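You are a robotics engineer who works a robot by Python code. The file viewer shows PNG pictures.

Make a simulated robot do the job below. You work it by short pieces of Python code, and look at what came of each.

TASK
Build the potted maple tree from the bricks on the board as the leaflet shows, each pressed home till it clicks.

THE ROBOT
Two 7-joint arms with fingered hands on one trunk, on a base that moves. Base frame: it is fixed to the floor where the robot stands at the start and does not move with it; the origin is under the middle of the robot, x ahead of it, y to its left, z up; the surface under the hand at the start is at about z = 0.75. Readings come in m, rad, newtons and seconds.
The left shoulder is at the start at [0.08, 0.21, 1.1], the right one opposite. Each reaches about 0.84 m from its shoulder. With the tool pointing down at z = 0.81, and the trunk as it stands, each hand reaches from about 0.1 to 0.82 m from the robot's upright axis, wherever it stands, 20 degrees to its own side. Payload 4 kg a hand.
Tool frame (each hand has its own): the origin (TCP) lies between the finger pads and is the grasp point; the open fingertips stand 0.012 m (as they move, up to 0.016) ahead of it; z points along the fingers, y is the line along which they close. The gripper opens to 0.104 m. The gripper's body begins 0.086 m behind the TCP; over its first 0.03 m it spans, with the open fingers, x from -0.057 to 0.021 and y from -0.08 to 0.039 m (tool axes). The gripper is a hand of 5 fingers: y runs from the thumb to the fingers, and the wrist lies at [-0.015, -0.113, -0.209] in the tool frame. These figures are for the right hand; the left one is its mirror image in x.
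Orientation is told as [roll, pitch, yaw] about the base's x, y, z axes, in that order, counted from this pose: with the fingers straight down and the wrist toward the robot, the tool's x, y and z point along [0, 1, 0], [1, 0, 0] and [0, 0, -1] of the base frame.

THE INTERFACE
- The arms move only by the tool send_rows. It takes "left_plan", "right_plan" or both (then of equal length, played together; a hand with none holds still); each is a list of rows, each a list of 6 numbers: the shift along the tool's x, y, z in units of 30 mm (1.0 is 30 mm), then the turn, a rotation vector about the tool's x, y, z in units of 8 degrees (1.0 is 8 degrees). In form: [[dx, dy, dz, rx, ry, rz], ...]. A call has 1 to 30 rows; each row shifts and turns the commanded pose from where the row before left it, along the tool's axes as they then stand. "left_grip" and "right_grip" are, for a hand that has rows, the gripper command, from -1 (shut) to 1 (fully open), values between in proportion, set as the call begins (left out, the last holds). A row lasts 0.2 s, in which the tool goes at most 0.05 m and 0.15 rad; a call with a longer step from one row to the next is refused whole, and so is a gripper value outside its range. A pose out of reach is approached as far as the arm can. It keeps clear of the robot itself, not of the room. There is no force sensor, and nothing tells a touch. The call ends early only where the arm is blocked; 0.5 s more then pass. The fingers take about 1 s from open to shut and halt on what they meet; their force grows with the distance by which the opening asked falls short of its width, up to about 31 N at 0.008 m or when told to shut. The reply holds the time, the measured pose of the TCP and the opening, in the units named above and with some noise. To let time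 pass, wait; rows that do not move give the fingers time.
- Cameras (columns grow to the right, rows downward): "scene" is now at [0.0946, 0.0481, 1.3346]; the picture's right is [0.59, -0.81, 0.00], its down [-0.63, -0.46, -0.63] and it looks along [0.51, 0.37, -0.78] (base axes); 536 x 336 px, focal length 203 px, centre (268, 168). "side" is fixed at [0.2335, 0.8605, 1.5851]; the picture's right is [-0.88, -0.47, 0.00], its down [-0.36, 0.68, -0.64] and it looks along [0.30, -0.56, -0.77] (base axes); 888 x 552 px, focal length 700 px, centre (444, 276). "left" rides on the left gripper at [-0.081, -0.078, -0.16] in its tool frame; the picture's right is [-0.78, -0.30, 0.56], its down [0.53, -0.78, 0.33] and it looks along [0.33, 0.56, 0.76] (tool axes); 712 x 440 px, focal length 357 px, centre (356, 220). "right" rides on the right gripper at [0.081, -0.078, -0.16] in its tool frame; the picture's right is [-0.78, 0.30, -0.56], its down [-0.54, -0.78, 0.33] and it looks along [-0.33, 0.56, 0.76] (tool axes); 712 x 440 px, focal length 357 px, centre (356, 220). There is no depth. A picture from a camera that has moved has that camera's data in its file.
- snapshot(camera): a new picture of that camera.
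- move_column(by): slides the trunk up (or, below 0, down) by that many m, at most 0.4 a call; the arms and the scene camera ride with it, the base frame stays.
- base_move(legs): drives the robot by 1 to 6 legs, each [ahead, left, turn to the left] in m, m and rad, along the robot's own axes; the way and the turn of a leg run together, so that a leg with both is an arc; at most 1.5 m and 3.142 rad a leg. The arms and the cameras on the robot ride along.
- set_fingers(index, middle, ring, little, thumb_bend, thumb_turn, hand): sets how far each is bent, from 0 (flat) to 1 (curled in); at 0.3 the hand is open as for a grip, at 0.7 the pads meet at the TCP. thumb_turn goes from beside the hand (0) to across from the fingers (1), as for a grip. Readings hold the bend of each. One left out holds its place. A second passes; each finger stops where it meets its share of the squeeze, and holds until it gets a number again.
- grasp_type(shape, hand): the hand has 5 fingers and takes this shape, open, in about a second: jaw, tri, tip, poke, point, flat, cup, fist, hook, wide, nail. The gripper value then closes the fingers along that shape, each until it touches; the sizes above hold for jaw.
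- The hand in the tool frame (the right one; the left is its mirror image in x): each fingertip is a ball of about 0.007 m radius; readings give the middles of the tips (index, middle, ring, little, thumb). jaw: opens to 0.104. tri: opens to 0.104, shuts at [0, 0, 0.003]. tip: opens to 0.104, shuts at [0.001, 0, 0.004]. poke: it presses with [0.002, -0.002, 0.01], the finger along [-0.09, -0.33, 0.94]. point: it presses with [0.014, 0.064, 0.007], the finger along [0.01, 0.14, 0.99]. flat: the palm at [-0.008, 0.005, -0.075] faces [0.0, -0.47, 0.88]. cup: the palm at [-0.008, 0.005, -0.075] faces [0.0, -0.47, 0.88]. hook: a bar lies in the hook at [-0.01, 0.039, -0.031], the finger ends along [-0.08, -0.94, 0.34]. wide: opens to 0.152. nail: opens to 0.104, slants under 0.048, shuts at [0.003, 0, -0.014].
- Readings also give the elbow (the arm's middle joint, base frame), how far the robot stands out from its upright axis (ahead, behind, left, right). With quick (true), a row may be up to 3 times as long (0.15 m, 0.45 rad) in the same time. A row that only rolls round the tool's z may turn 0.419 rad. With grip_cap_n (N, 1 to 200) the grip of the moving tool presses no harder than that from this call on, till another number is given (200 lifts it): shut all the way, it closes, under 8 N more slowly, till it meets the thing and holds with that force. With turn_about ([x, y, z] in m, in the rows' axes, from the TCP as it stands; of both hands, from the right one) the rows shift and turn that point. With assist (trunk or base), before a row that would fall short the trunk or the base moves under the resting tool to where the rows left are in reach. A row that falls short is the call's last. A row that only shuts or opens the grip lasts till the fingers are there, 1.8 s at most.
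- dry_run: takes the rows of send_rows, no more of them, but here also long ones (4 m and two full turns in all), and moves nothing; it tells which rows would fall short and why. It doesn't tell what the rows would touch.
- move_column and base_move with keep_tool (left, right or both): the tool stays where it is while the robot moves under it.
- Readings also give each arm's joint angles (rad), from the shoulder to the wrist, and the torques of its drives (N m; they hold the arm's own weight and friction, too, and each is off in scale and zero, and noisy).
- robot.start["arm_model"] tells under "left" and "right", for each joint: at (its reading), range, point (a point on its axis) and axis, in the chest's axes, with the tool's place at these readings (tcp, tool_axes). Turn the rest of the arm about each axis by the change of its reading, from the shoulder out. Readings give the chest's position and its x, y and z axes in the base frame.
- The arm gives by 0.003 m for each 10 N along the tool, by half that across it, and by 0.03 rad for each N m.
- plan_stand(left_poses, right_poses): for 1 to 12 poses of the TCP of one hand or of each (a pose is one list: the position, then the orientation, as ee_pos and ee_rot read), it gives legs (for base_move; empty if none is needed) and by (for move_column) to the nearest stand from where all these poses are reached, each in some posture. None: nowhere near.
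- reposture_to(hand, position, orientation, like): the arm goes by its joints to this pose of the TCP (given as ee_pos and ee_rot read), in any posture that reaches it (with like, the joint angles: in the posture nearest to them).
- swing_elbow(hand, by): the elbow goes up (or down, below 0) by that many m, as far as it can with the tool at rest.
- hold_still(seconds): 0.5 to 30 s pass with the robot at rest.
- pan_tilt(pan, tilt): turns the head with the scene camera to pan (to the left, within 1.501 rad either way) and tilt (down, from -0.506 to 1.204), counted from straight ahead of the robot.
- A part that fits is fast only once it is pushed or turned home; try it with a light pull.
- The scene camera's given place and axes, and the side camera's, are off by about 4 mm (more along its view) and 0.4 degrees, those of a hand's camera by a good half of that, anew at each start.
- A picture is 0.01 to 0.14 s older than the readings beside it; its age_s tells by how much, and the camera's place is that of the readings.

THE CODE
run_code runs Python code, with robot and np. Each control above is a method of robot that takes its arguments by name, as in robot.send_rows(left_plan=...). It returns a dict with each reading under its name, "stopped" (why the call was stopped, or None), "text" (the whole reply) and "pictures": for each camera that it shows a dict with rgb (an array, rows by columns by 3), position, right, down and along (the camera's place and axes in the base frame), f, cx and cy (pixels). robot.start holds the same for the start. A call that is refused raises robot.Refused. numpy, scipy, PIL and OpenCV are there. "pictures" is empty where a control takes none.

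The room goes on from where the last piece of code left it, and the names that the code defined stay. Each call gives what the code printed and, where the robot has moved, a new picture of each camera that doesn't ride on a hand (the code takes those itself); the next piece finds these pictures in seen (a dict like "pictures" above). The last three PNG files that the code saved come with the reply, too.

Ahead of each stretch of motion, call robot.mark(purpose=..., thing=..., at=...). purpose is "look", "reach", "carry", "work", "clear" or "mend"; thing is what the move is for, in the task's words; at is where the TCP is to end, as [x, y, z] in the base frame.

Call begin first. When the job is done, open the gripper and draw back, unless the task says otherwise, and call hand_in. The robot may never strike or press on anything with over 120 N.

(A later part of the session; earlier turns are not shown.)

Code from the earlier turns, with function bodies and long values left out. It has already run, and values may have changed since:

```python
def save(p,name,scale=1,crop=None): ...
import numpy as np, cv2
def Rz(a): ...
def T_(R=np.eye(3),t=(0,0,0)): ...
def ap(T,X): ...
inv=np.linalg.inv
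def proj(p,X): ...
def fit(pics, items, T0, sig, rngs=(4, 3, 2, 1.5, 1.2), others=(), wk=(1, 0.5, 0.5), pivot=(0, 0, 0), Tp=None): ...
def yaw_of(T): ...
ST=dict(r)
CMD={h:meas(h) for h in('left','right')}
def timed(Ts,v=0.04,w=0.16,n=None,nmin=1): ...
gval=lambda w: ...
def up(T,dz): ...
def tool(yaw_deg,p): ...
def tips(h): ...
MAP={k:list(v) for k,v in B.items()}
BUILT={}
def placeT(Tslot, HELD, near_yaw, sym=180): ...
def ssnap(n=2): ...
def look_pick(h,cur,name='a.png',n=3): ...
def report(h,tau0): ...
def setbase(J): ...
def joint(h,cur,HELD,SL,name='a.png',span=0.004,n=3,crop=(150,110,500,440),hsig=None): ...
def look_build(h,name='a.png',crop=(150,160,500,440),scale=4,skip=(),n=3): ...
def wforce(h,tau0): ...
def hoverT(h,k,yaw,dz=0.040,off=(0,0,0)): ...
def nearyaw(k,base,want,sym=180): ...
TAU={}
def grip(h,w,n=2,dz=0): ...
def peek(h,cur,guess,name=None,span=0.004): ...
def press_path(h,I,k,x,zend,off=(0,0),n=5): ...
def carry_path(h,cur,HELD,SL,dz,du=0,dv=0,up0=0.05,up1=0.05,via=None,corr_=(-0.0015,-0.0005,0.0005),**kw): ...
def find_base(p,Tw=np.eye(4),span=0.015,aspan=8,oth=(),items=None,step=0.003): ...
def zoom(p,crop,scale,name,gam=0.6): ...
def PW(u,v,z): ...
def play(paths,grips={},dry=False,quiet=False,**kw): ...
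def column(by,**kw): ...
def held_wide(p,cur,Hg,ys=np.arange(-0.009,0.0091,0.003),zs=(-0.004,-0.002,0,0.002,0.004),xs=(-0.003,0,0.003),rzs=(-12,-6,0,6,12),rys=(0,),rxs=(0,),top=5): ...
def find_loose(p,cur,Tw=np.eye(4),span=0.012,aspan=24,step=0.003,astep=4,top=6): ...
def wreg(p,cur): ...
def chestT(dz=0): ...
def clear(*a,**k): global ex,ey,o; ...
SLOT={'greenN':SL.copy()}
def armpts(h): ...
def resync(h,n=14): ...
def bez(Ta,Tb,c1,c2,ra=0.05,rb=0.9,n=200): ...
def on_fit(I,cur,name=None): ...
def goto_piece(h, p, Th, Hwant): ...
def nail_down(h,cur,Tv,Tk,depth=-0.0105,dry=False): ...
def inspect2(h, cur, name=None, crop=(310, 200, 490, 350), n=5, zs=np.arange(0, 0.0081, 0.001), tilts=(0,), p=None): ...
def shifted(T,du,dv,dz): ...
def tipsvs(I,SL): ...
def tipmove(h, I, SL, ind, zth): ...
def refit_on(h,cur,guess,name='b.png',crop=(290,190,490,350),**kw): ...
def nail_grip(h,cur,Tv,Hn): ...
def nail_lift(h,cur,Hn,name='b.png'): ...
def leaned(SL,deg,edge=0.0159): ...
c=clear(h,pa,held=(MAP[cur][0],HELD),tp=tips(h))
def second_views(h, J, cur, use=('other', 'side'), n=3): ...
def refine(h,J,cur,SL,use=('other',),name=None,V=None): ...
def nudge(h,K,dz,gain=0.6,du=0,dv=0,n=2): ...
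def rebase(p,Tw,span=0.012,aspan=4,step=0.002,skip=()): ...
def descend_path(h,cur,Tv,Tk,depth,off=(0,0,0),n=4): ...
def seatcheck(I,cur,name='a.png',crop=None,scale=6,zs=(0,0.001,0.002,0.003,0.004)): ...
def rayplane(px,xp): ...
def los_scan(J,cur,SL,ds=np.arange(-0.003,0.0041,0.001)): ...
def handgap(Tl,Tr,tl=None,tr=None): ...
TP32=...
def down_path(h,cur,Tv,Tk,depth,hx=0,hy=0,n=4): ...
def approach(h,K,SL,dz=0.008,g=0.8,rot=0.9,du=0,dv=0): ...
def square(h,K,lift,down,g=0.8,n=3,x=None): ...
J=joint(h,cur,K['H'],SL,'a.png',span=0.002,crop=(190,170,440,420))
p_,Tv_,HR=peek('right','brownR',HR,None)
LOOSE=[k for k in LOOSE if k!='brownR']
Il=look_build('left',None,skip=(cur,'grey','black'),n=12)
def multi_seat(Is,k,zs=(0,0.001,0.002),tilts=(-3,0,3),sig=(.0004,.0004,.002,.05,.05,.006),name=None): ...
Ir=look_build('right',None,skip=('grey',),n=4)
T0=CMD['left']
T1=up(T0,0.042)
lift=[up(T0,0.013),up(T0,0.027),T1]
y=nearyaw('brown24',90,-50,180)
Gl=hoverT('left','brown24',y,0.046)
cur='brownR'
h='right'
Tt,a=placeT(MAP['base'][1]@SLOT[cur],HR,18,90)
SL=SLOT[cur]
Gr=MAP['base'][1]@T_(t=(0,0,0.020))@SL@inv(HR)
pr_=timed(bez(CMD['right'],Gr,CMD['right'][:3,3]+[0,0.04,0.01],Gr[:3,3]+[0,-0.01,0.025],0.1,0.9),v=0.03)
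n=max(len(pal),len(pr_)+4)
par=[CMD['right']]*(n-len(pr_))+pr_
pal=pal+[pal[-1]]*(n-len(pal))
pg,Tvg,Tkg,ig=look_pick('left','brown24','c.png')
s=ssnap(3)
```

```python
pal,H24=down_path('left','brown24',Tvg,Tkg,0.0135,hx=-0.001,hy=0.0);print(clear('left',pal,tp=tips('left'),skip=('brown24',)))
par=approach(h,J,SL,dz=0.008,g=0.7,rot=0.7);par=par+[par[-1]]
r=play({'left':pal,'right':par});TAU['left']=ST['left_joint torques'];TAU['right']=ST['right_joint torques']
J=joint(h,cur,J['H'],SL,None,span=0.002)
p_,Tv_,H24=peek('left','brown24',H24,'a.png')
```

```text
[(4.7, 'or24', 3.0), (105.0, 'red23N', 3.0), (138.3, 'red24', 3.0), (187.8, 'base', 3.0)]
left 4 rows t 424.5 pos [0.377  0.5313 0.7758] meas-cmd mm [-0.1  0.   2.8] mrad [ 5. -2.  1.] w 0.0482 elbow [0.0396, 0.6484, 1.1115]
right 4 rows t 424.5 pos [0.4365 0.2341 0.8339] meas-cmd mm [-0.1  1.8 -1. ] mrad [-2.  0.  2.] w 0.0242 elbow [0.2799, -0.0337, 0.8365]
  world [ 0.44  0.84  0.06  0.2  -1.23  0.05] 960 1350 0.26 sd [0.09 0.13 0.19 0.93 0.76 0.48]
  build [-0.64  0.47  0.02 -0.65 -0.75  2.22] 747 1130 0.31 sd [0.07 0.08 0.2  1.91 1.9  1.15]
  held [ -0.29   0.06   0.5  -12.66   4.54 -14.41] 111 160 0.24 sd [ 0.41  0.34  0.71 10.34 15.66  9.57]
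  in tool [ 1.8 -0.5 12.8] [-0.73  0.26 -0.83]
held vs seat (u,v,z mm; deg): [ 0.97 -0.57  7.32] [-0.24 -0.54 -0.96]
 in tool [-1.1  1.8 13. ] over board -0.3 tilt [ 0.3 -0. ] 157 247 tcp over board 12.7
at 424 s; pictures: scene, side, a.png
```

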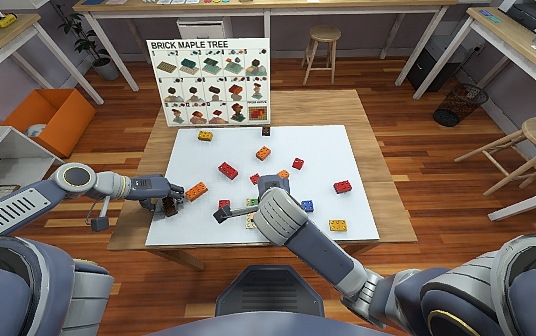

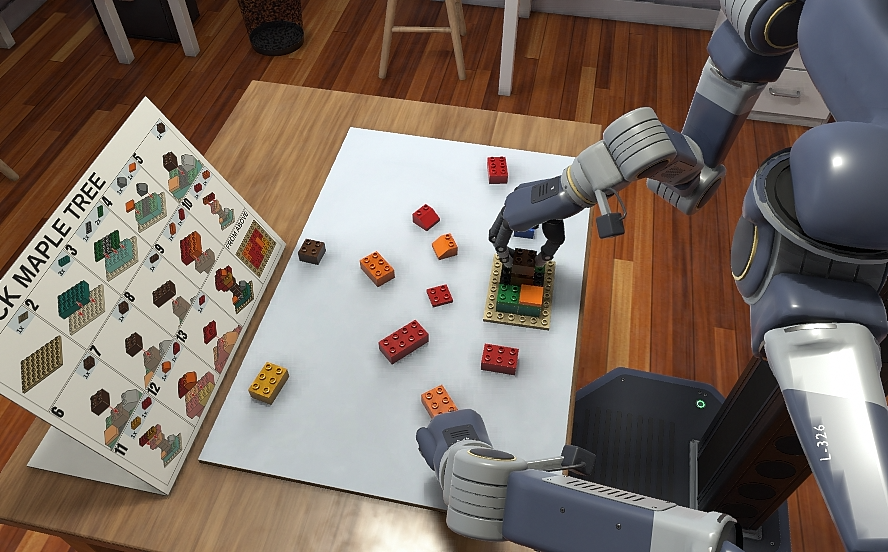

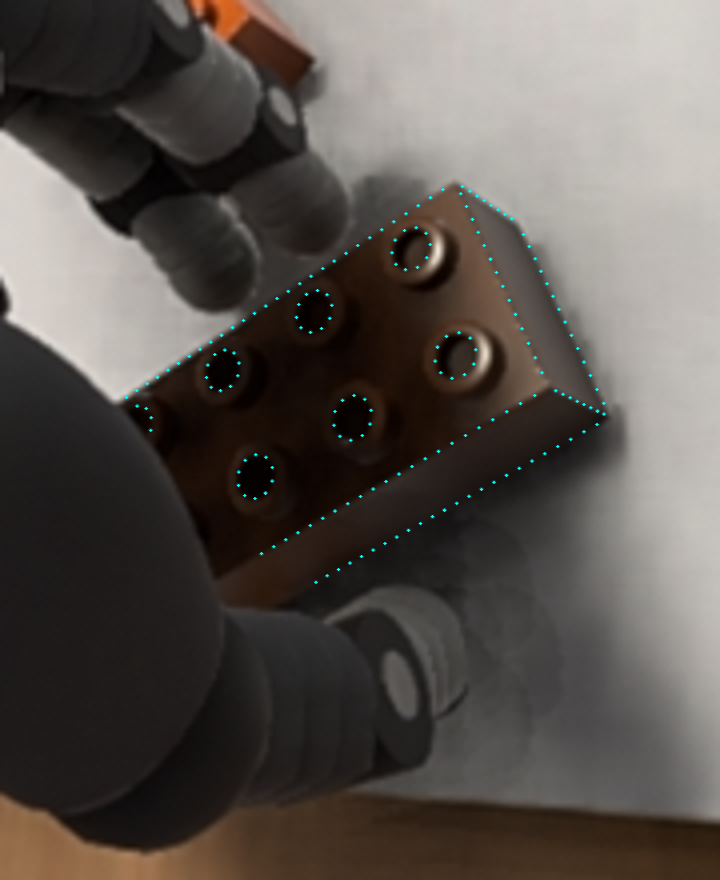

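```python
def setdown(h,K,dz=0.0008,g=0.7,n=3,du=0,dv=0):
    x=K['x'];c=K['Th'][:3,3];Tt=K['p']['tool'];Rn=Rz(-x[5]*g);T1=CMD[h].copy();T1[:3,:3]=Rn@T1[:3,:3]
    T1[:3,3]+=K['Tb'][:3,:3]@np.array([(du-x[0])*g,(dv-x[1])*g,0])+(Rn-np.eye(3))@(Tt[:3,3]-c)
    return [up(T1,(dz-x[2])*f) for f in ((0.15,0.55,1.0) if n==3 else np.linspace(0.1,1,n))]
par=setdown(h,J);Tl=CMD['left'].copy();Tl[:3,3]+=Tl[:3,1]*0.0015
r=play({'left':[Tl]*3,'right':par},{'left':gval(0.027)});print('F',np.round(wforce(h,TAU[h]),1));report('left',TAU['left'])
J=joint(h,cur,J['H'],SL,'a.png',span=0.002,crop=(240,200,420,380))
```

```text
left 3 rows t 425.5 pos [0.3792 0.5318 0.7759] meas-cmd mm [1.2 1.7 2.9] mrad [ 5. -2.  1.] w 0.031 elbow [0.0447, 0.6469, 1.1091]
right 3 rows t 425.5 pos [0.438  0.2336 0.8297] meas-cmd mm [1.2 0.5 1.3] mrad [-1. -2. -3.] w 0.0242 elbow [0.2789, -0.0378, 0.8408]
F [ 0.  -1.5  6.2]
 w 0.031 tips [[-8.5, 21.7, 3.5], [8.7, 21.4, 3.0], [0.5, -20.3, 2.0]] F tool [0.2 0.3 0.5]
  world [-1.74  0.25  0.63  0.1  -0.03 -0.13] 979 1364 0.26 sd [0.08 0.12 0.18 0.9  0.74 0.48]
  build [-0.39  0.76 -0.   -1.12 -1.06  4.4 ] 735 1134 0.33 sd [0.07 0.08 0.19 1.99 1.84 1.14]
  held [-0.24  0.11  0.63  9.51 -0.39 15.4 ] 113 159 0.23 sd [ 0.42  0.32  0.73  9.86 15.8   8.56]
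  in tool [ 2.1 -0.7 12.2] [ 0.55 -0.02  0.88]
held vs seat (u,v,z mm; deg): [-0.6  -0.52  4.11] [-0.1   0.1   0.23]
at 425 s; pictures: scene, side, a.png
```

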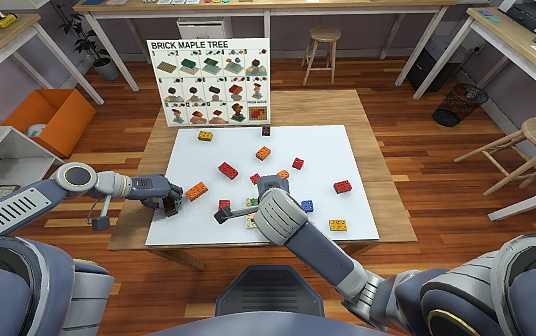

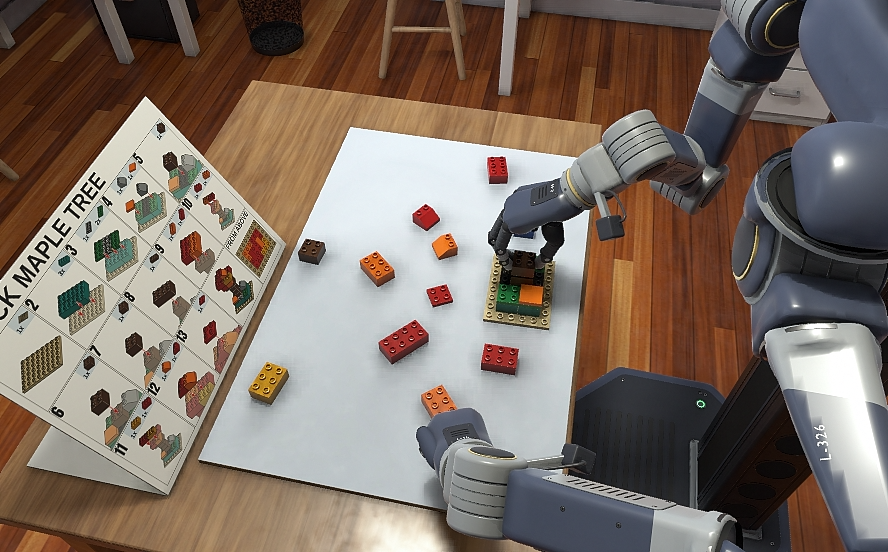

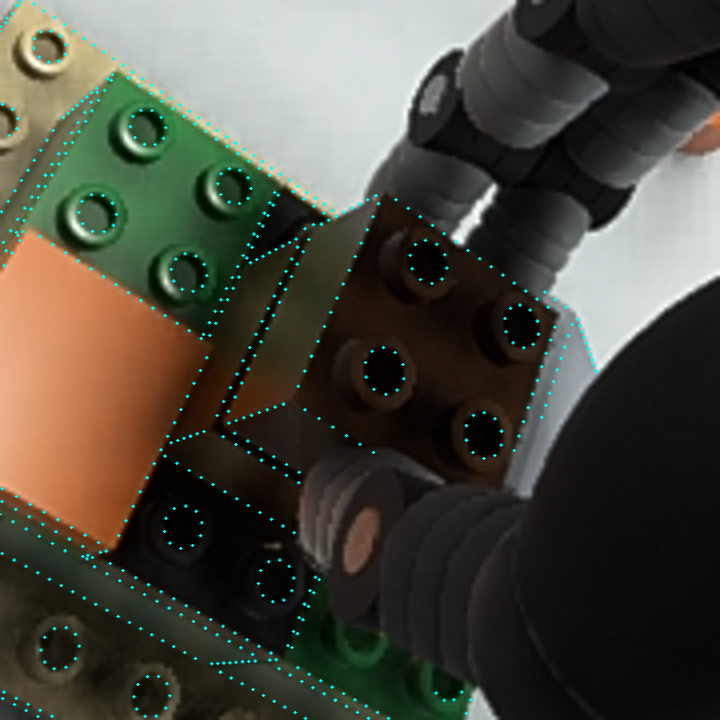

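```python
par=[up(CMD[h],-d) for d in (0.003,0.006,0.0085,0.0105)];pal=[up(CMD['left'],d) for d in (0.001,0.003,0.009,0.018)]
robot.mark(purpose='work',thing='second brown 2x2 brick',at=par[-1][:3,3].tolist())
r=play({'left':pal,'right':par},{'left':gval(0.018)});print('F',np.round(wforce(h,TAU[h]),1));report(h,TAU[h]);report('left',TAU['left'])
J2=joint(h,cur,J['H'],SL,'a.png',span=0.006,crop=(240,200,420,380));zoom(J2['p'],(260,220,400,360),7,'b.png',0.5)
p_,Tv_,H24=peek('left','brown24',H24,None)
```

```text
left 4 rows t 426.9 pos [0.3789 0.5309 0.7915] meas-cmd mm [0.9 0.8 0.5] mrad [ 5. -2.  1.] w 0.0236 elbow [0.0398, 0.645, 1.1185]
right 4 rows t 426.9 pos [0.4382 0.233  0.8252] meas-cmd mm [ 1.4 -0.1  7.3] mrad [ 6. -5. -1.] w 0.025 elbow [0.273, -0.0403, 0.8373]
F [ 0.4 -4.9 20. ]
 w 0.025 tips [[9.3, 20.0, 3.7], [-7.7, 19.5, 3.1], [0.4, -19.7, 0.9]] F tool [ -0.3  -4.6 -20.1]
 w 0.0236 tips [[-9.1, 20.0, 4.3], [8.1, 19.0, 4.1], [-0.1, -19.9, 2.3]] F tool [0.2 0.3 0.9]
  world [-0.06  1.21 -0.52 -0.12 -0.8  -0.02] 967 1359 0.26 sd [0.08 0.12 0.16 0.88 0.72 0.48]
  build [-0.36  0.77 -0.17 -2.35 -0.59  4.52] 718 1111 0.34 sd [0.07 0.08 0.19 2.   1.9  1.1 ]
  held [  0.25  -0.32   0.41 -10.61  -4.1    0.34] 102 157 0.27 sd [ 0.63  0.51  0.98 13.39 19.87 10.98]
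  in tool [ 1.6 -0.4 11.7] [-0.61 -0.23  0.02]
held vs seat (u,v,z mm; deg): [-0.07 -0.04  0.37] [ 0.6  -0.21  0.25]
 in tool [-1.2 -0.2 12.7] over board 17.2 tilt [-0.3 -0.8] 148 217 tcp over board 29.9
at 427 s; pictures: scene, side, a.png, b.png
```

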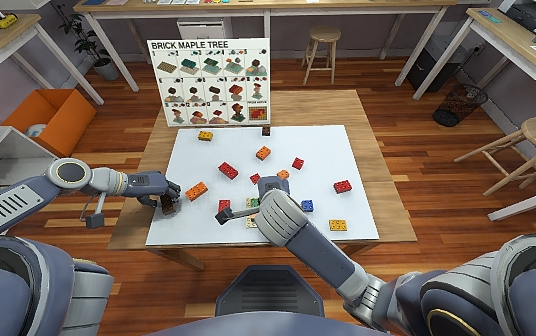

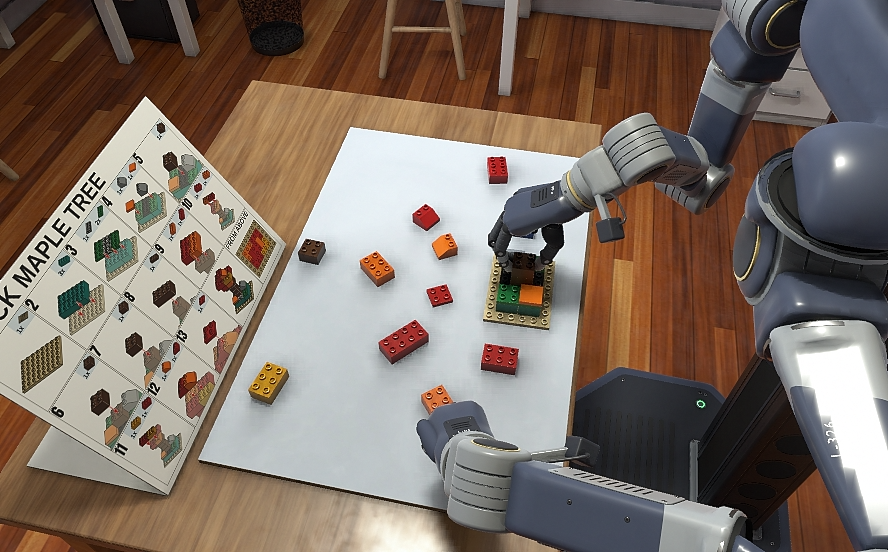

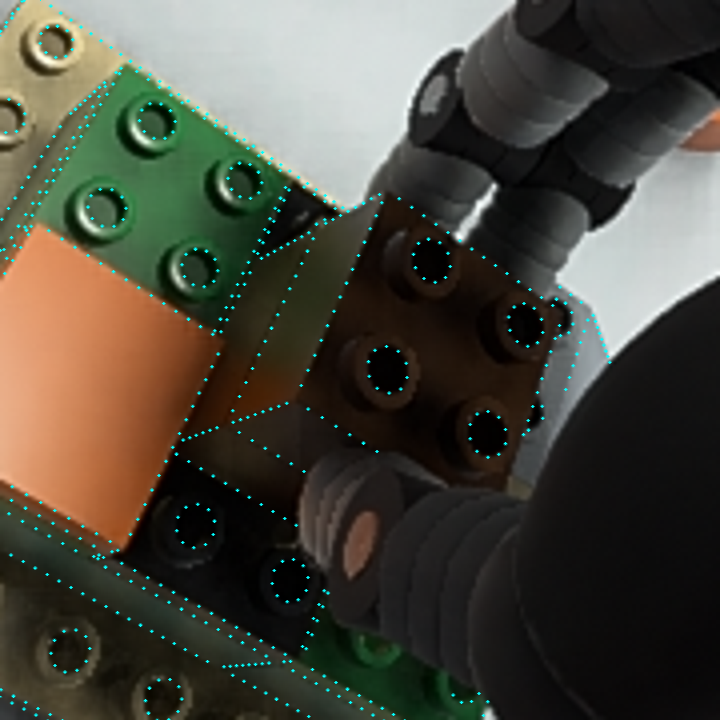

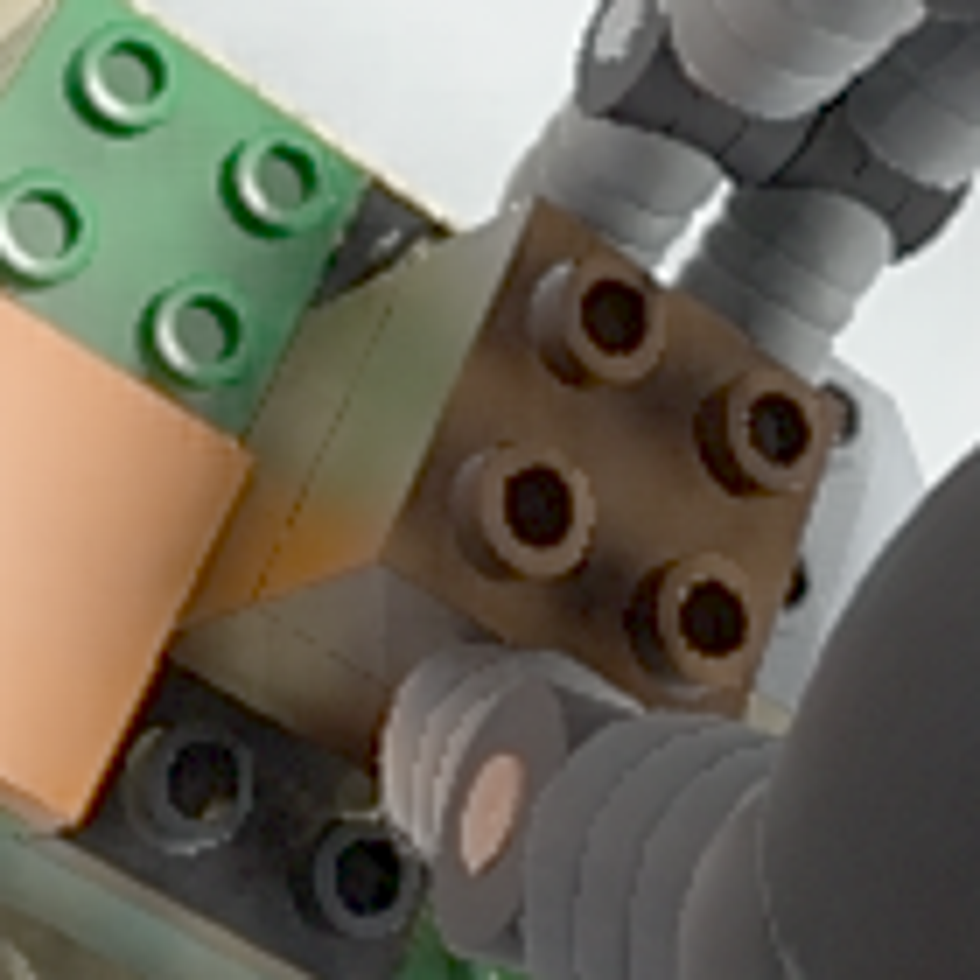

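```python
setbase(J2);BUILT[cur]=SL.copy();LOOSE=[k for k in LOOSE if k!='brown24'];yb=yaw_of(MAP['base'][1])
def letgo(h,load=0.007,top=0.03):
    T0=CMD[h];return [up(T0,load*0.8),up(T0,load),up(T0,load+top*0.25),up(T0,load+top*0.62),up(T0,load+top)]
lg=letgo('right',0.0073,0.028);T1=lg[-1]
for want in (11,101):
    y=nearyaw('brownF',0,want,90);Gr=hoverT('right','brownF',y,0.046)
    par=lg+timed(bez(T1,Gr,T1[:3,3]+[0,0,0.03],Gr[:3,3]+[0,0,0.06],0.1,0.9))
    print(y,len(par),clear('right',par[5:]+[up(Gr,-0.033)],tp=TP32['right'],skip=('brownF',)));play({'right':par+[up(Gr,-0.033)]},dry=True)
```

```text
11.740076467852612 16 [(15.2, 'leaflet', 11.0), (15.7, 'brownR', 0.5), (26.1, 'or23', 11.0), (34.4, 'brownN', 0.25)]
17 rows every row is in reach
right fingertips at the last pose, as now bent (base frame): [[0.768, 0.334, 0.771], [0.772, 0.317, 0.772], [0.752, 0.296, 0.84], [0.752, 0.283, 0.845], [0.731, 0.318, 0.773]]
101.74007646785262 21 [(15.8, 'brownR', 0.5), (32.6, 'leaflet', 16.0), (34.6, 'brownN', 0.25), (36.1, 'grey', 0.0)]
22 rows right hand would fall short: row 21, 22 (row 21: joint 4 at its end (1 is at the shoulder); short by 0.006 m and 0.0 rad; the last pose is in reach with the trunk moved by -0.05 m; with assist the robot looks for a place from which the rows are in reach)
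right fingertips at the last pose, as now bent (base frame): [[0.738, 0.338, 0.771], [0.755, 0.342, 0.772], [0.776, 0.322, 0.84], [0.788, 0.322, 0.845], [0.754, 0.301, 0.773]]
at 427 s; pictures: scene, side
```

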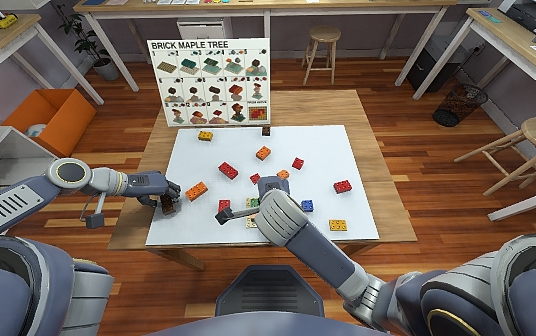

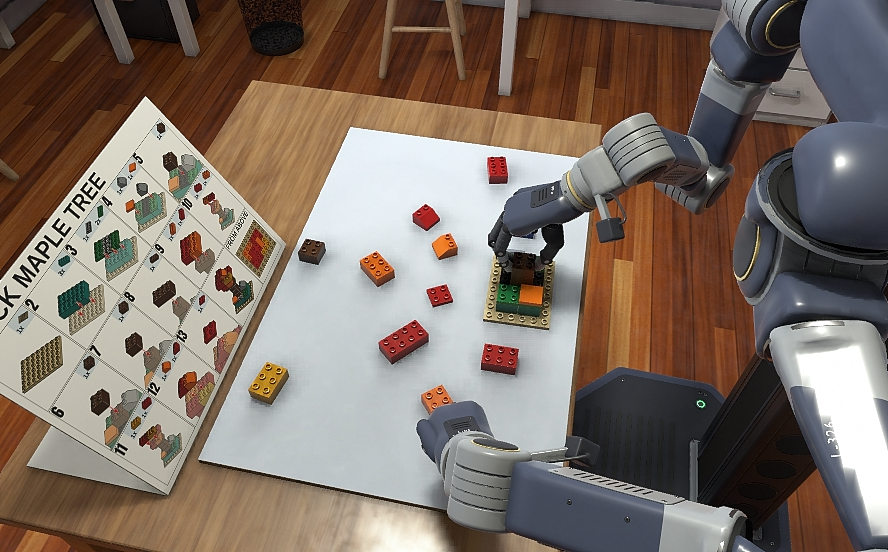

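```python
y=nearyaw('brownF',0,11,90);Gr=hoverT('right','brownF',y,0.046)
par=lg+timed(bez(T1,Gr,T1[:3,3]+[0,0,0.03],Gr[:3,3]+[-0.01,0,0.06],0.1,0.9));n=len(par)
WAITL=tool(yb+90-60,PW(-0.165,0.02,0.125))
pal=[CMD['left']]*4+timed(bez(CMD['left'],WAITL,CMD['left'][:3,3]+[0,0,0.06],WAITL[:3,3]+[0,0.04,0],0.2,1.0),n=n-4)
print(clear('left',pal,held=(MAP['brown24'][0],H24),tp=tips('left')),handgap(pal,par));play({'left':pal,'right':par},dry=True)
robot.mark(purpose='reach',thing='third brown 2x2 brick',at=up(Gr,-0.033)[:3,3].tolist())
r=play({'left':pal,'right':par},{'right':gval(0.052)})
pg,Tvg,Tkg,ig=look_pick('right','brownF','c.png');print(np.round(ap(inv(MAP['base'][1]),armpts('right'))*1000))
Il=look_build('left',None,n=4);c=proj(Il['p'],(Il['Tb']@T_(t=(0,0,0.04)))[None,:3,3])[0];print(c)
zoom(Il['p'],(int(c[0]-90),max(0,int(c[1]-80)),int(c[0]+90),max(0,int(c[1]-80))+170),7,'a.png',0.55)
```

```text
[(19.8, 'or24', 0.0), (85.9, 'red23N', 12.25), (115.0, 'tile', 15.0), (115.9, 'greenN', 15.0)] (109, 10, [-0.0, 15.0, -90.0, 27.0], [85.0, -85.0, -168.0, 32.0])
16 rows every row is in reach
left fingertips at the last pose, as now bent (base frame): [[0.413, 0.377, 0.885], [0.424, 0.39, 0.885], [0.417, 0.419, 0.955], [0.425, 0.428, 0.961], [0.389, 0.411, 0.887]]
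right fingertips at the last pose, as now bent (base frame): [[0.768, 0.334, 0.804], [0.772, 0.317, 0.805], [0.752, 0.296, 0.873], [0.752, 0.284, 0.878], [0.731, 0.318, 0.806]]
left 16 rows t 430.9 pos [0.4043 0.3975 0.8871] meas-cmd mm [-0.  -0.2 -0.6] mrad [-3. -0. -0.] w 0.0246 elbow [0.1095, 0.6566, 1.2135]
right 16 rows t 430.9 pos [0.7501 0.3215 0.8089] meas-cmd mm [-0.2  0.7 -0.3] mrad [-0.  1.  0.] w 0.0519 elbow [0.4501, 0.0647, 0.937]
Traceback (most recent call last):
  File "code209", line 8, in <module>
    pg,Tvg,Tkg,ig=look_pick('right','brownF','c.png');print(np.round(ap(inv(MAP['base'][1]),armpts('right'))*1000))
                  ~~~~~~~~~^^^^^^^^^^^^^^^^^^^^^^^^^^
  File "code23", line 18, in look_pick
    Tw,inf=fit([p],oth,np.eye(4),(0.002,)*3+(0.003,)*3,(5,3,2,1.5,1.2),others=[tuple(MAP[cur])],wk=WK_,pivot=p['tool'][:3,3])
           ~~~^^^^^^^^^^^^^^^^^^^^^^^^^^^^^^^^^^^^^^^^^^^^^^^^^^^^^^^^^^^^^^^^^^^^^^^^^^^^^^^^^^^^^^^^^^^^^^^^^^^^^^^^^^^^^^^
ValueError: need at least one array to concatenate
at 431 s; pictures: scene, side
```

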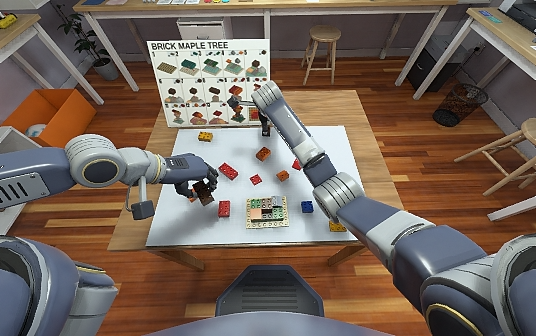

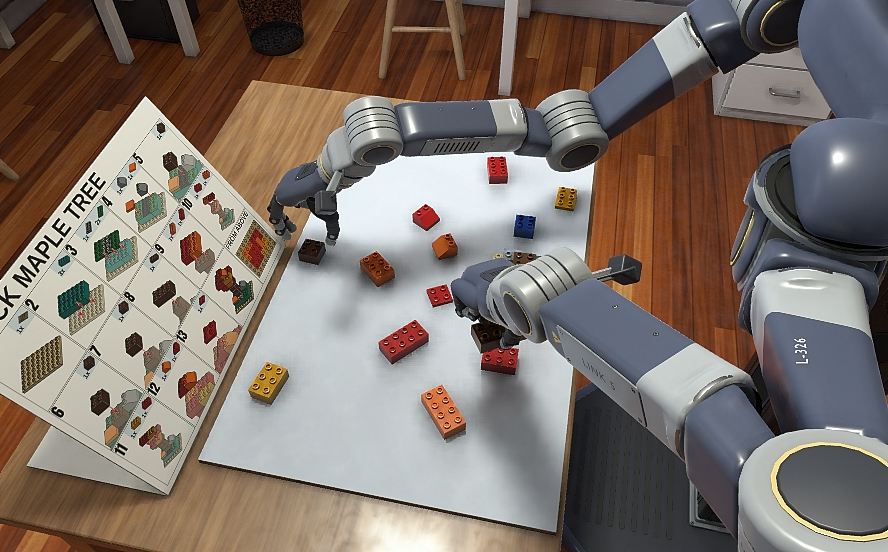

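```python
_fit0=fit
def fit(views,items,T0,*a,**k):
    try: return _fit0(views,items,T0,*a,**k)
    except ValueError as e:
        return T0.copy(),dict(x=np.zeros(6),good=0,n=1,rms=9.,sd=np.ones(6)*0.009)
pg,Tvg,Tkg,ig=look_pick('right','brownF','c.png');print(np.round(ap(inv(MAP['base'][1]),armpts('right'))*1000))
Il=look_build('left',None,n=4);c=proj(Il['p'],(Il['Tb']@T_(t=(0,0,0.04)))[None,:3,3])[0];print(c)
zoom(Il['p'],(int(c[0]-90),max(0,int(c[1]-80)),int(c[0]+90),max(0,int(c[1]-80))+170),7,'a.png',0.55)
```

```text
world [0. 0. 0. 0. 0. 0.] 0 1 9.0
brick [-1.18  1.56 -0.07  0.11  0.14  4.66] 137 188 0.26 sd [0.13 0.13 0.19 1.97 1.97 8.82]
vis-cmd [-1.1  2.1 -2.2] [0.9 2.1 0.1] brick in tool [ 0.1  1.5 44.3]
[[ 204. -260.  448.]
 [ 204. -260.  378.]
 [ 189. -192.  321.]
 [ 165.  -42.  175.]
 [ 117.   34.  214.]
 [  20.  208.  256.]
 [  25.  250.  201.]]
  world [-0.3  0.6 -0.8  0.2  1.1  0.8] 940 build [-0.2 -0.  -0.1 -0.6 -0.  -0.7] 944 1461
[462.7304 111.0177]
at 431 s; pictures: c.png, a.png
```

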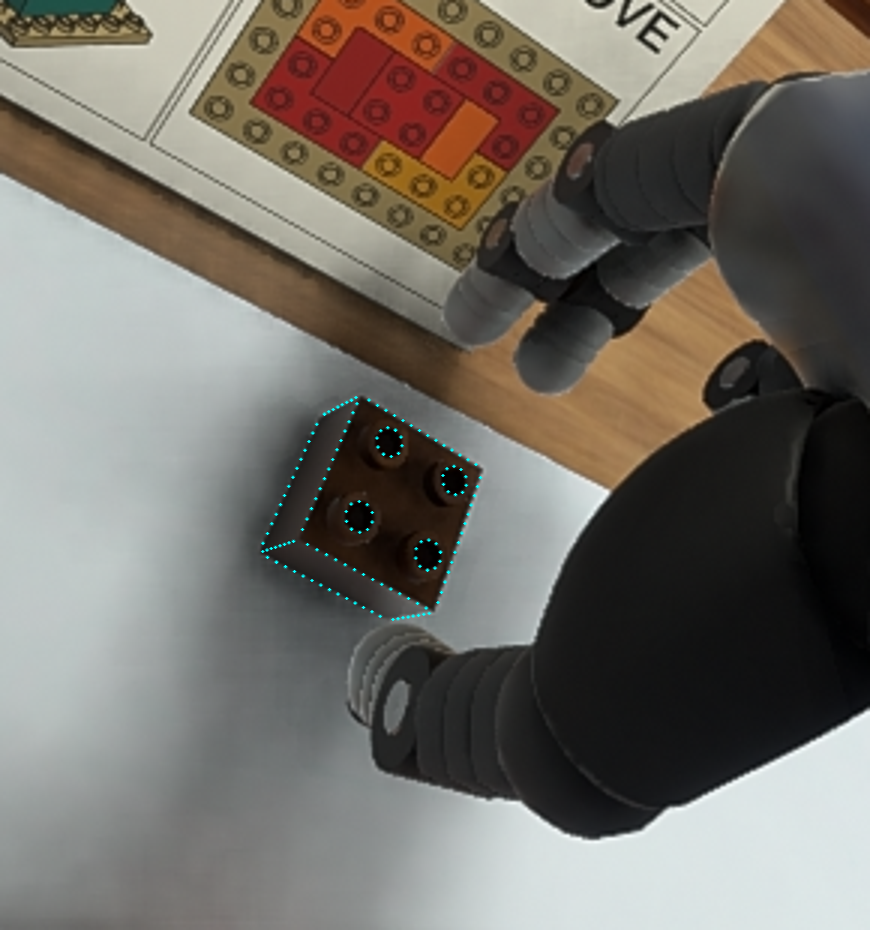

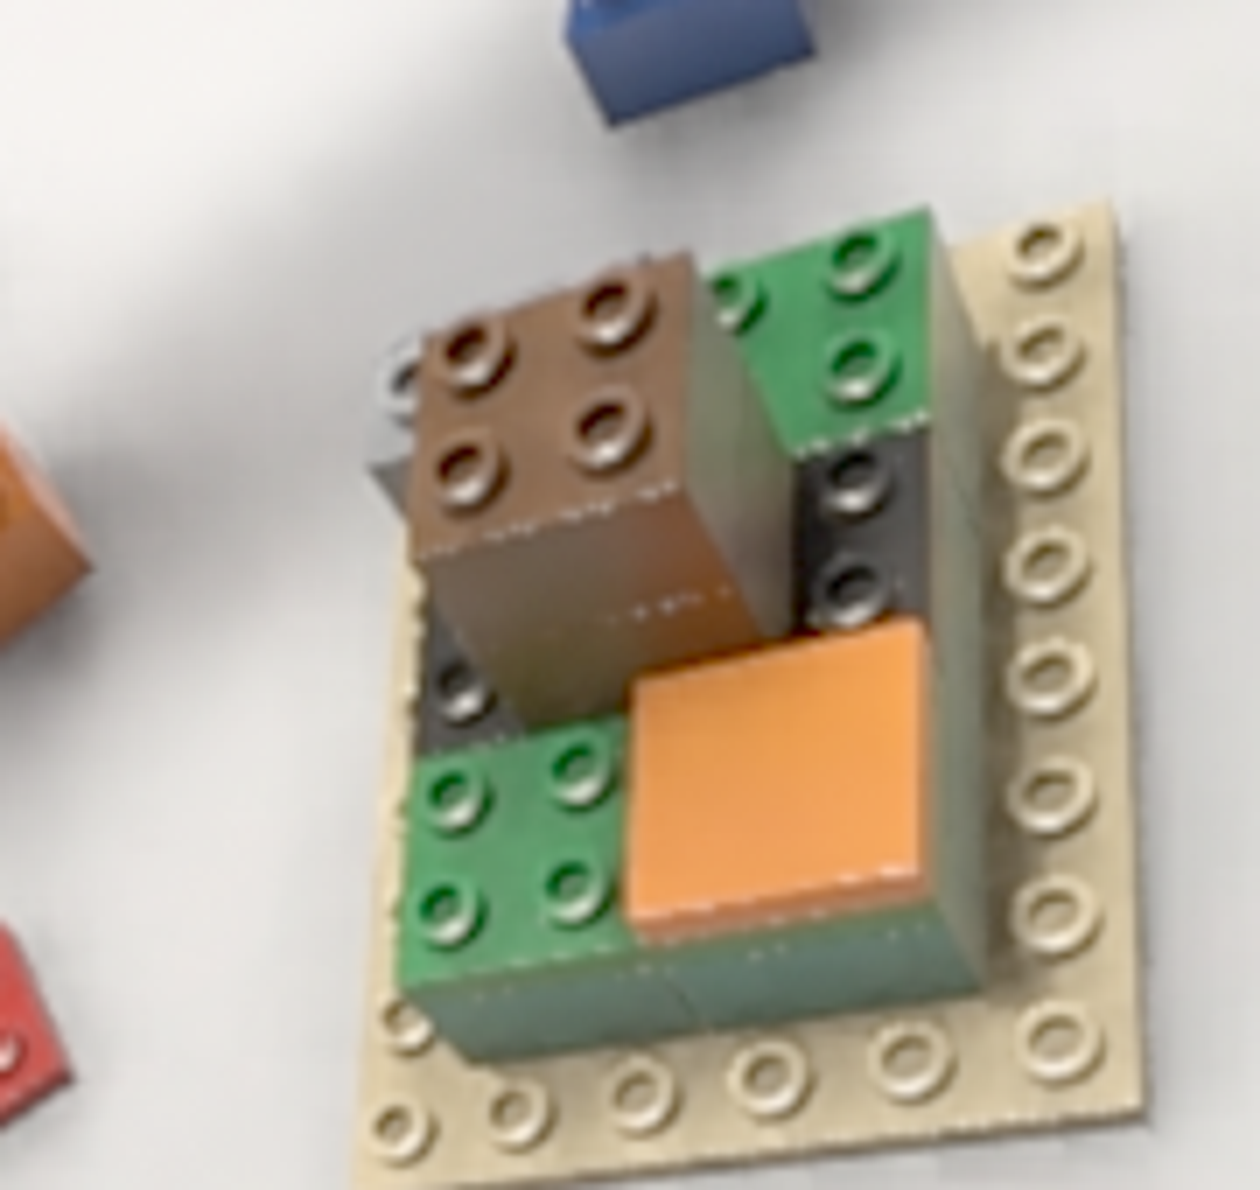

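```python
h='right';cur='brownF';setbase(Il)
pa,HR=down_path(h,cur,Tvg,Tkg,0.0125,hx=0.001,hy=-0.0005);print(clear(h,pa,tp=tips(h),skip=(cur,)))
r=play({h:pa});TAU[h]=ST[h+'_joint torques']
grip(h,0.027,2);p_,Tv_,HR=peek(h,cur,HR,None)
robot.mark(purpose='carry',thing='third brown 2x2 brick',at=up(CMD[h],0.018)[:3,3].tolist())
r=play({h:[up(CMD[h],d) for d in (0.001,0.003,0.009,0.018)]},{h:gval(0.018)});report(h,TAU[h]);p_,Tv_,HR=peek(h,cur,HR,'a.png')
LOOSE=[k for k in LOOSE if k!=cur]
Tt,a=placeT(MAP['base'][1]@SLOT[cur],HR,18,90);SLOT[cur]=SLOT[cur]@T_(Rz(np.radians(a)));SL=SLOT[cur]
Gr=MAP['base'][1]@T_(t=(0,0,0.019))@SL@inv(HR);Gr[:3,3]-=np.array((0.001,0.0005,0.0))
par=timed(bez(CMD[h],Gr,CMD[h][:3,3]+[-0.03,0,0.08],Gr[:3,3]+[0.06,0.02,0.035],0.1,0.9))
print(len(par),clear(h,par,held=(MAP[cur][0],HR),tp=tips(h)),handgap([CMD['left']]*len(par),par));play({h:par+[up(Gr,-0.03)]},dry=True)
```

```text
[(18.8, 'leaflet', 3.0), (31.6, 'or23', 3.0), (130.8, 'rslope', 3.0), (138.8, 'oslope', 3.0)]
right 4 rows t 432.2 pos [0.7529 0.3199 0.7749] meas-cmd mm [ 0.6 -0.5 -2.5] mrad [ 0.  4. -4.] w 0.0519 elbow [0.4415, 0.0617, 0.9311]
right 2 rows t 433.7 pos [0.7531 0.3199 0.7754] meas-cmd mm [ 0.8 -0.5 -2. ] mrad [ 1.  3. -4.] w 0.0258 elbow [0.4412, 0.0608, 0.9316]
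 w 0.0258 tips [[8.5, 19.7, 3.7], [-8.8, 20.6, 3.0], [0.2, -22.0, 3.3]] F tool [ 0.  -0.1 -0.5]
 in tool [ 1.4 -1.9 12.7] over board -0.1 tilt [-0.2  0.4] 112 154 tcp over board 12.6
right 4 rows t 435.2 pos [0.7536 0.3191 0.7949] meas-cmd mm [ 1.3 -1.3 -0.5] mrad [ 2.  3. -4.] w 0.0228 elbow [0.4451, 0.062, 0.9357]
 w 0.0228 tips [[9.5, 18.5, 3.7], [-9.2, 19.2, 4.2], [0.2, -22.0, 3.3]] F tool [ 0.1  0.1 -0.1]
 in tool [ 1.7 -2.3 12.6] over board 19.7 tilt [-0.2  0.7] 114 154 tcp over board 32.3
11 [(14.7, 'brownR', 10.0), (33.9, 'brownN', 10.0), (33.9, 'grey', 10.0), (42.5, 'or23', 1.25)] (37, 6, [-0.0, 15.0, -90.0, 27.0], [85.0, -85.0, -168.0, 32.0])
12 rows every row is in reach
right fingertips at the last pose, as now bent (base frame): [[0.454, 0.248, 0.83], [0.46, 0.231, 0.83], [0.443, 0.209, 0.899], [0.445, 0.198, 0.904], [0.418, 0.227, 0.831]]
at 435 s; pictures: scene, side, a.png
```

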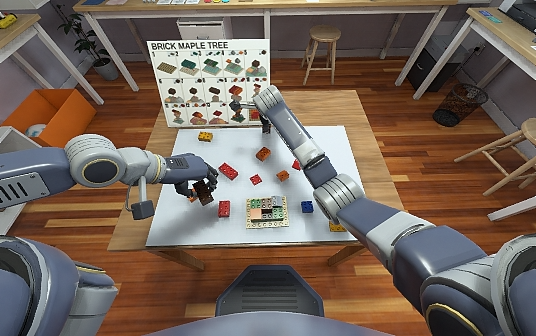

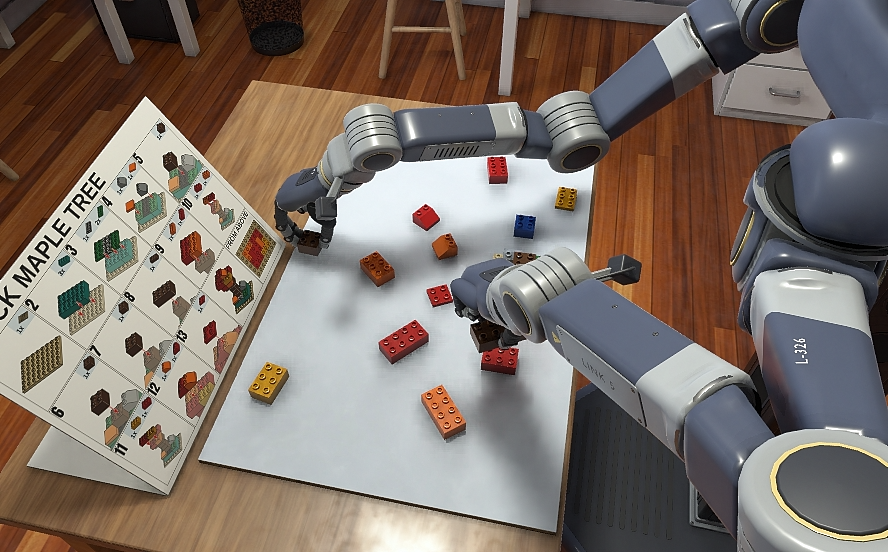

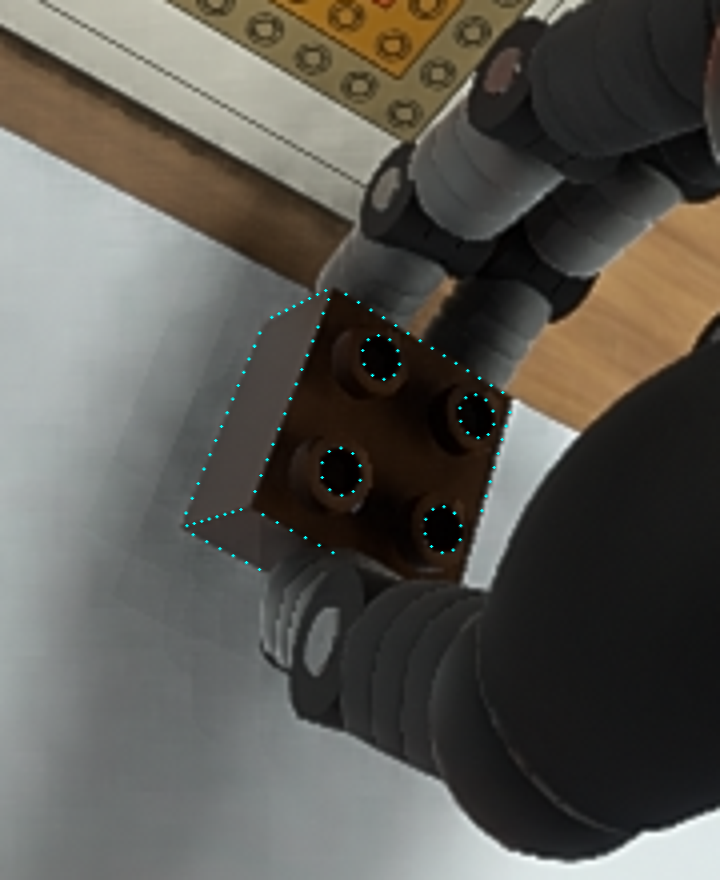

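```python
Gr=up(Gr,-0.005)
par=timed(bez(CMD[h],Gr,CMD[h][:3,3]+[-0.03,0,0.09],Gr[:3,3]+[0.045,0.015,0.045],0.1,0.9));par=par[:-1]+[T_(Gr[:3,:3],Gr[:3,3]*0.7+par[-2][:3,3]*0.3+[0,0,0.002]),Gr]
print(len(par),clear(h,par,held=(MAP[cur][0],HR),tp=tips(h)))
robot.mark(purpose='carry',thing='third brown 2x2 brick',at=Gr[:3,3].tolist())
r=play({h:par});TAU[h]=ST[h+'_joint torques']
J=joint(h,cur,HR,SL,None);K=refine(h,J,cur,SL,name='b.png')
```

```text
13 [(9.7, 'brownR', 12.0), (28.9, 'brownN', 12.0), (28.9, 'grey', 12.0), (44.7, 'or23', 1.25)]
right 13 rows t 438.1 pos [0.4377 0.2334 0.8591] meas-cmd mm [-1.1 -0.2 -0.6] mrad [-5.  1.  5.] w 0.0228 elbow [0.3135, -0.0132, 0.8473]
  world [-0.31  0.96  0.27 -0.03  0.13  0.87] 774 1202 0.26 sd [0.15 0.19 0.3  1.41 1.43 0.65]
  build [ 0.2   0.06 -0.21  0.18 -0.9   0.71] 755 1222 0.3 sd [0.07 0.08 0.24 1.83 1.79 1.2 ]
  held [-0.2   0.71  0.16  7.96  0.66 -5.32] 112 156 0.26 sd [ 0.37  0.34  0.72  9.7  15.63  9.2 ]
  in tool [ 2.5 -2.5 12.4] [ 0.46  0.04 -0.3 ]
held vs seat (u,v,z mm; deg): [-0.72 -1.47 14.29] [-0.2   0.23 -0.2 ]
   other [-0.4  0.6 -0.7  0.3  0.9  0.7] 1283 build [ 0.  -0.   0.   0.  -0.   0.1] 592 973
   [(-3, 188), (-2, 197), (-1, 204), (0, 202), (1, 205), (2, 205), (3, 208), (4, 210)]
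  multi 210 322 sd [ 0.2   0.21  0.33  8.56 12.21  8.31] in tool [ 1.9 -1.9 13.7]
held vs seat (u,v,z mm; deg): [-0.07 -0.82 12.97] [-0.01  0.21  0.1 ]
at 438 s; pictures: scene, side, b.png
```

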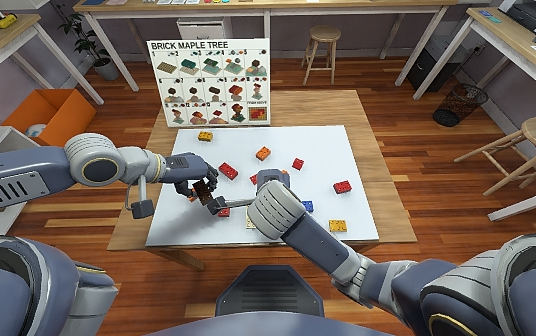

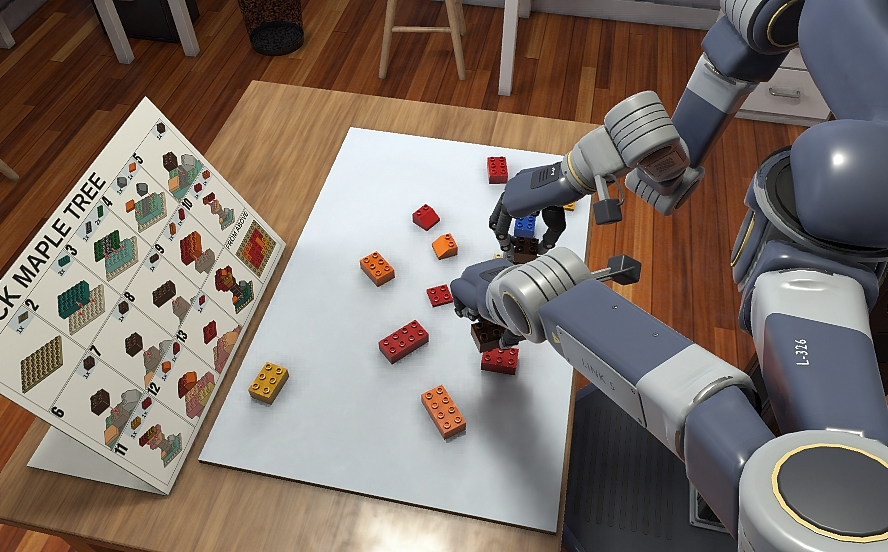

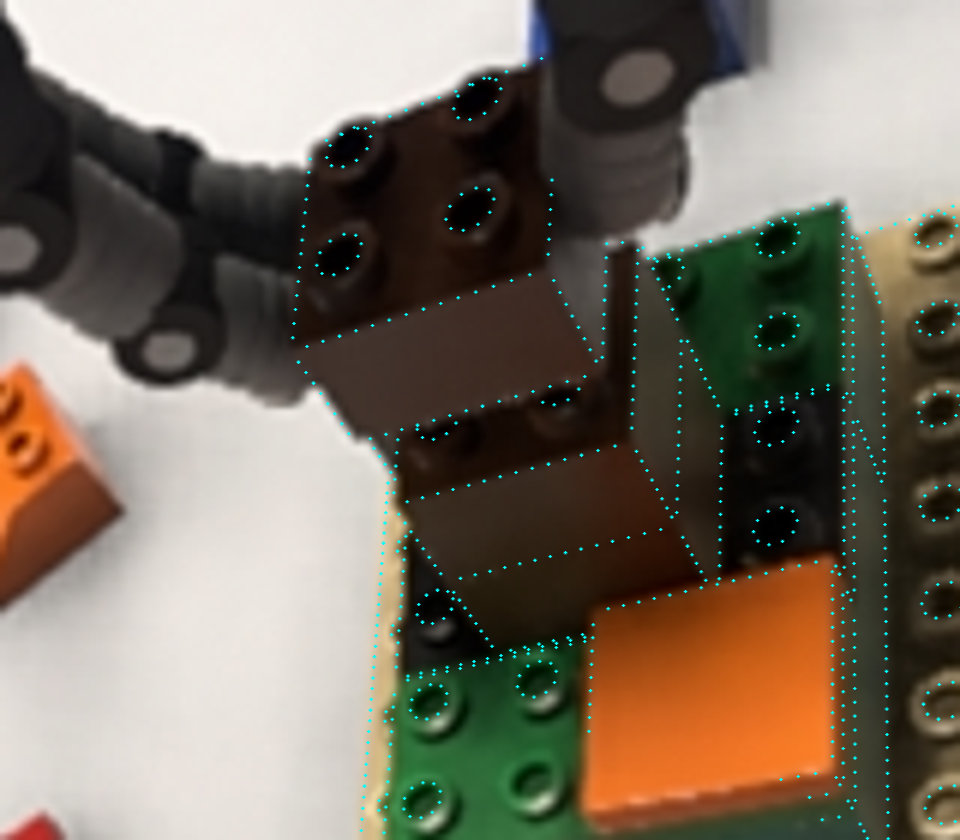

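```python
K['x']=(K['x']*2+J['x'])/3
r=play({h:setdown(h,K,dz=0.007,g=0.7,n=2)});TAU[h]=ST[h+'_joint torques']
J=joint(h,cur,K['H'],SL,None,span=0.002);K=refine(h,J,cur,SL)
```

```text
right 2 rows t 438.9 pos [0.4392 0.234  0.8523] meas-cmd mm [-0.3  0.3 -1. ] mrad [-7.  2.  2.] w 0.0228 elbow [0.3053, -0.0173, 0.8425]
  world [-0.3   0.95 -0.41  1.98  1.02  0.71] 778 1175 0.25 sd [0.13 0.17 0.27 1.3  1.33 0.63]
  build [ 0.19  0.05 -0.17 -0.33  0.06  0.49] 748 1197 0.29 sd [0.07 0.07 0.23 1.74 1.71 1.14]
  held [-0.58  0.61  1.16  2.67  4.09 -5.33] 113 155 0.27 sd [ 0.35  0.33  0.7   9.7  14.86  9.32]
  in tool [ 2.5 -2.5 12.6] [ 0.15  0.23 -0.31]
held vs seat (u,v,z mm; deg): [-0.33 -0.47  6.84] [-0.27  0.29 -0.21]
   other [-0.3  0.6 -0.8 -0.4  1.4  0.6] 1262 build [ 0.  -0.  -0.   0.   0.   0.1] 560 937
   [(-3, 195), (-2, 200), (-1, 201), (0, 205), (1, 208), (2, 210), (3, 211), (4, 210)]
  multi 211 322 sd [ 0.2   0.21  0.34  8.31 12.16  8.77] in tool [ 2.1 -2.2 13.4]
held vs seat (u,v,z mm; deg): [ 0.04 -0.18  5.96] [-0.37  0.41 -0.08]
at 439 s; pictures: scene, side
```

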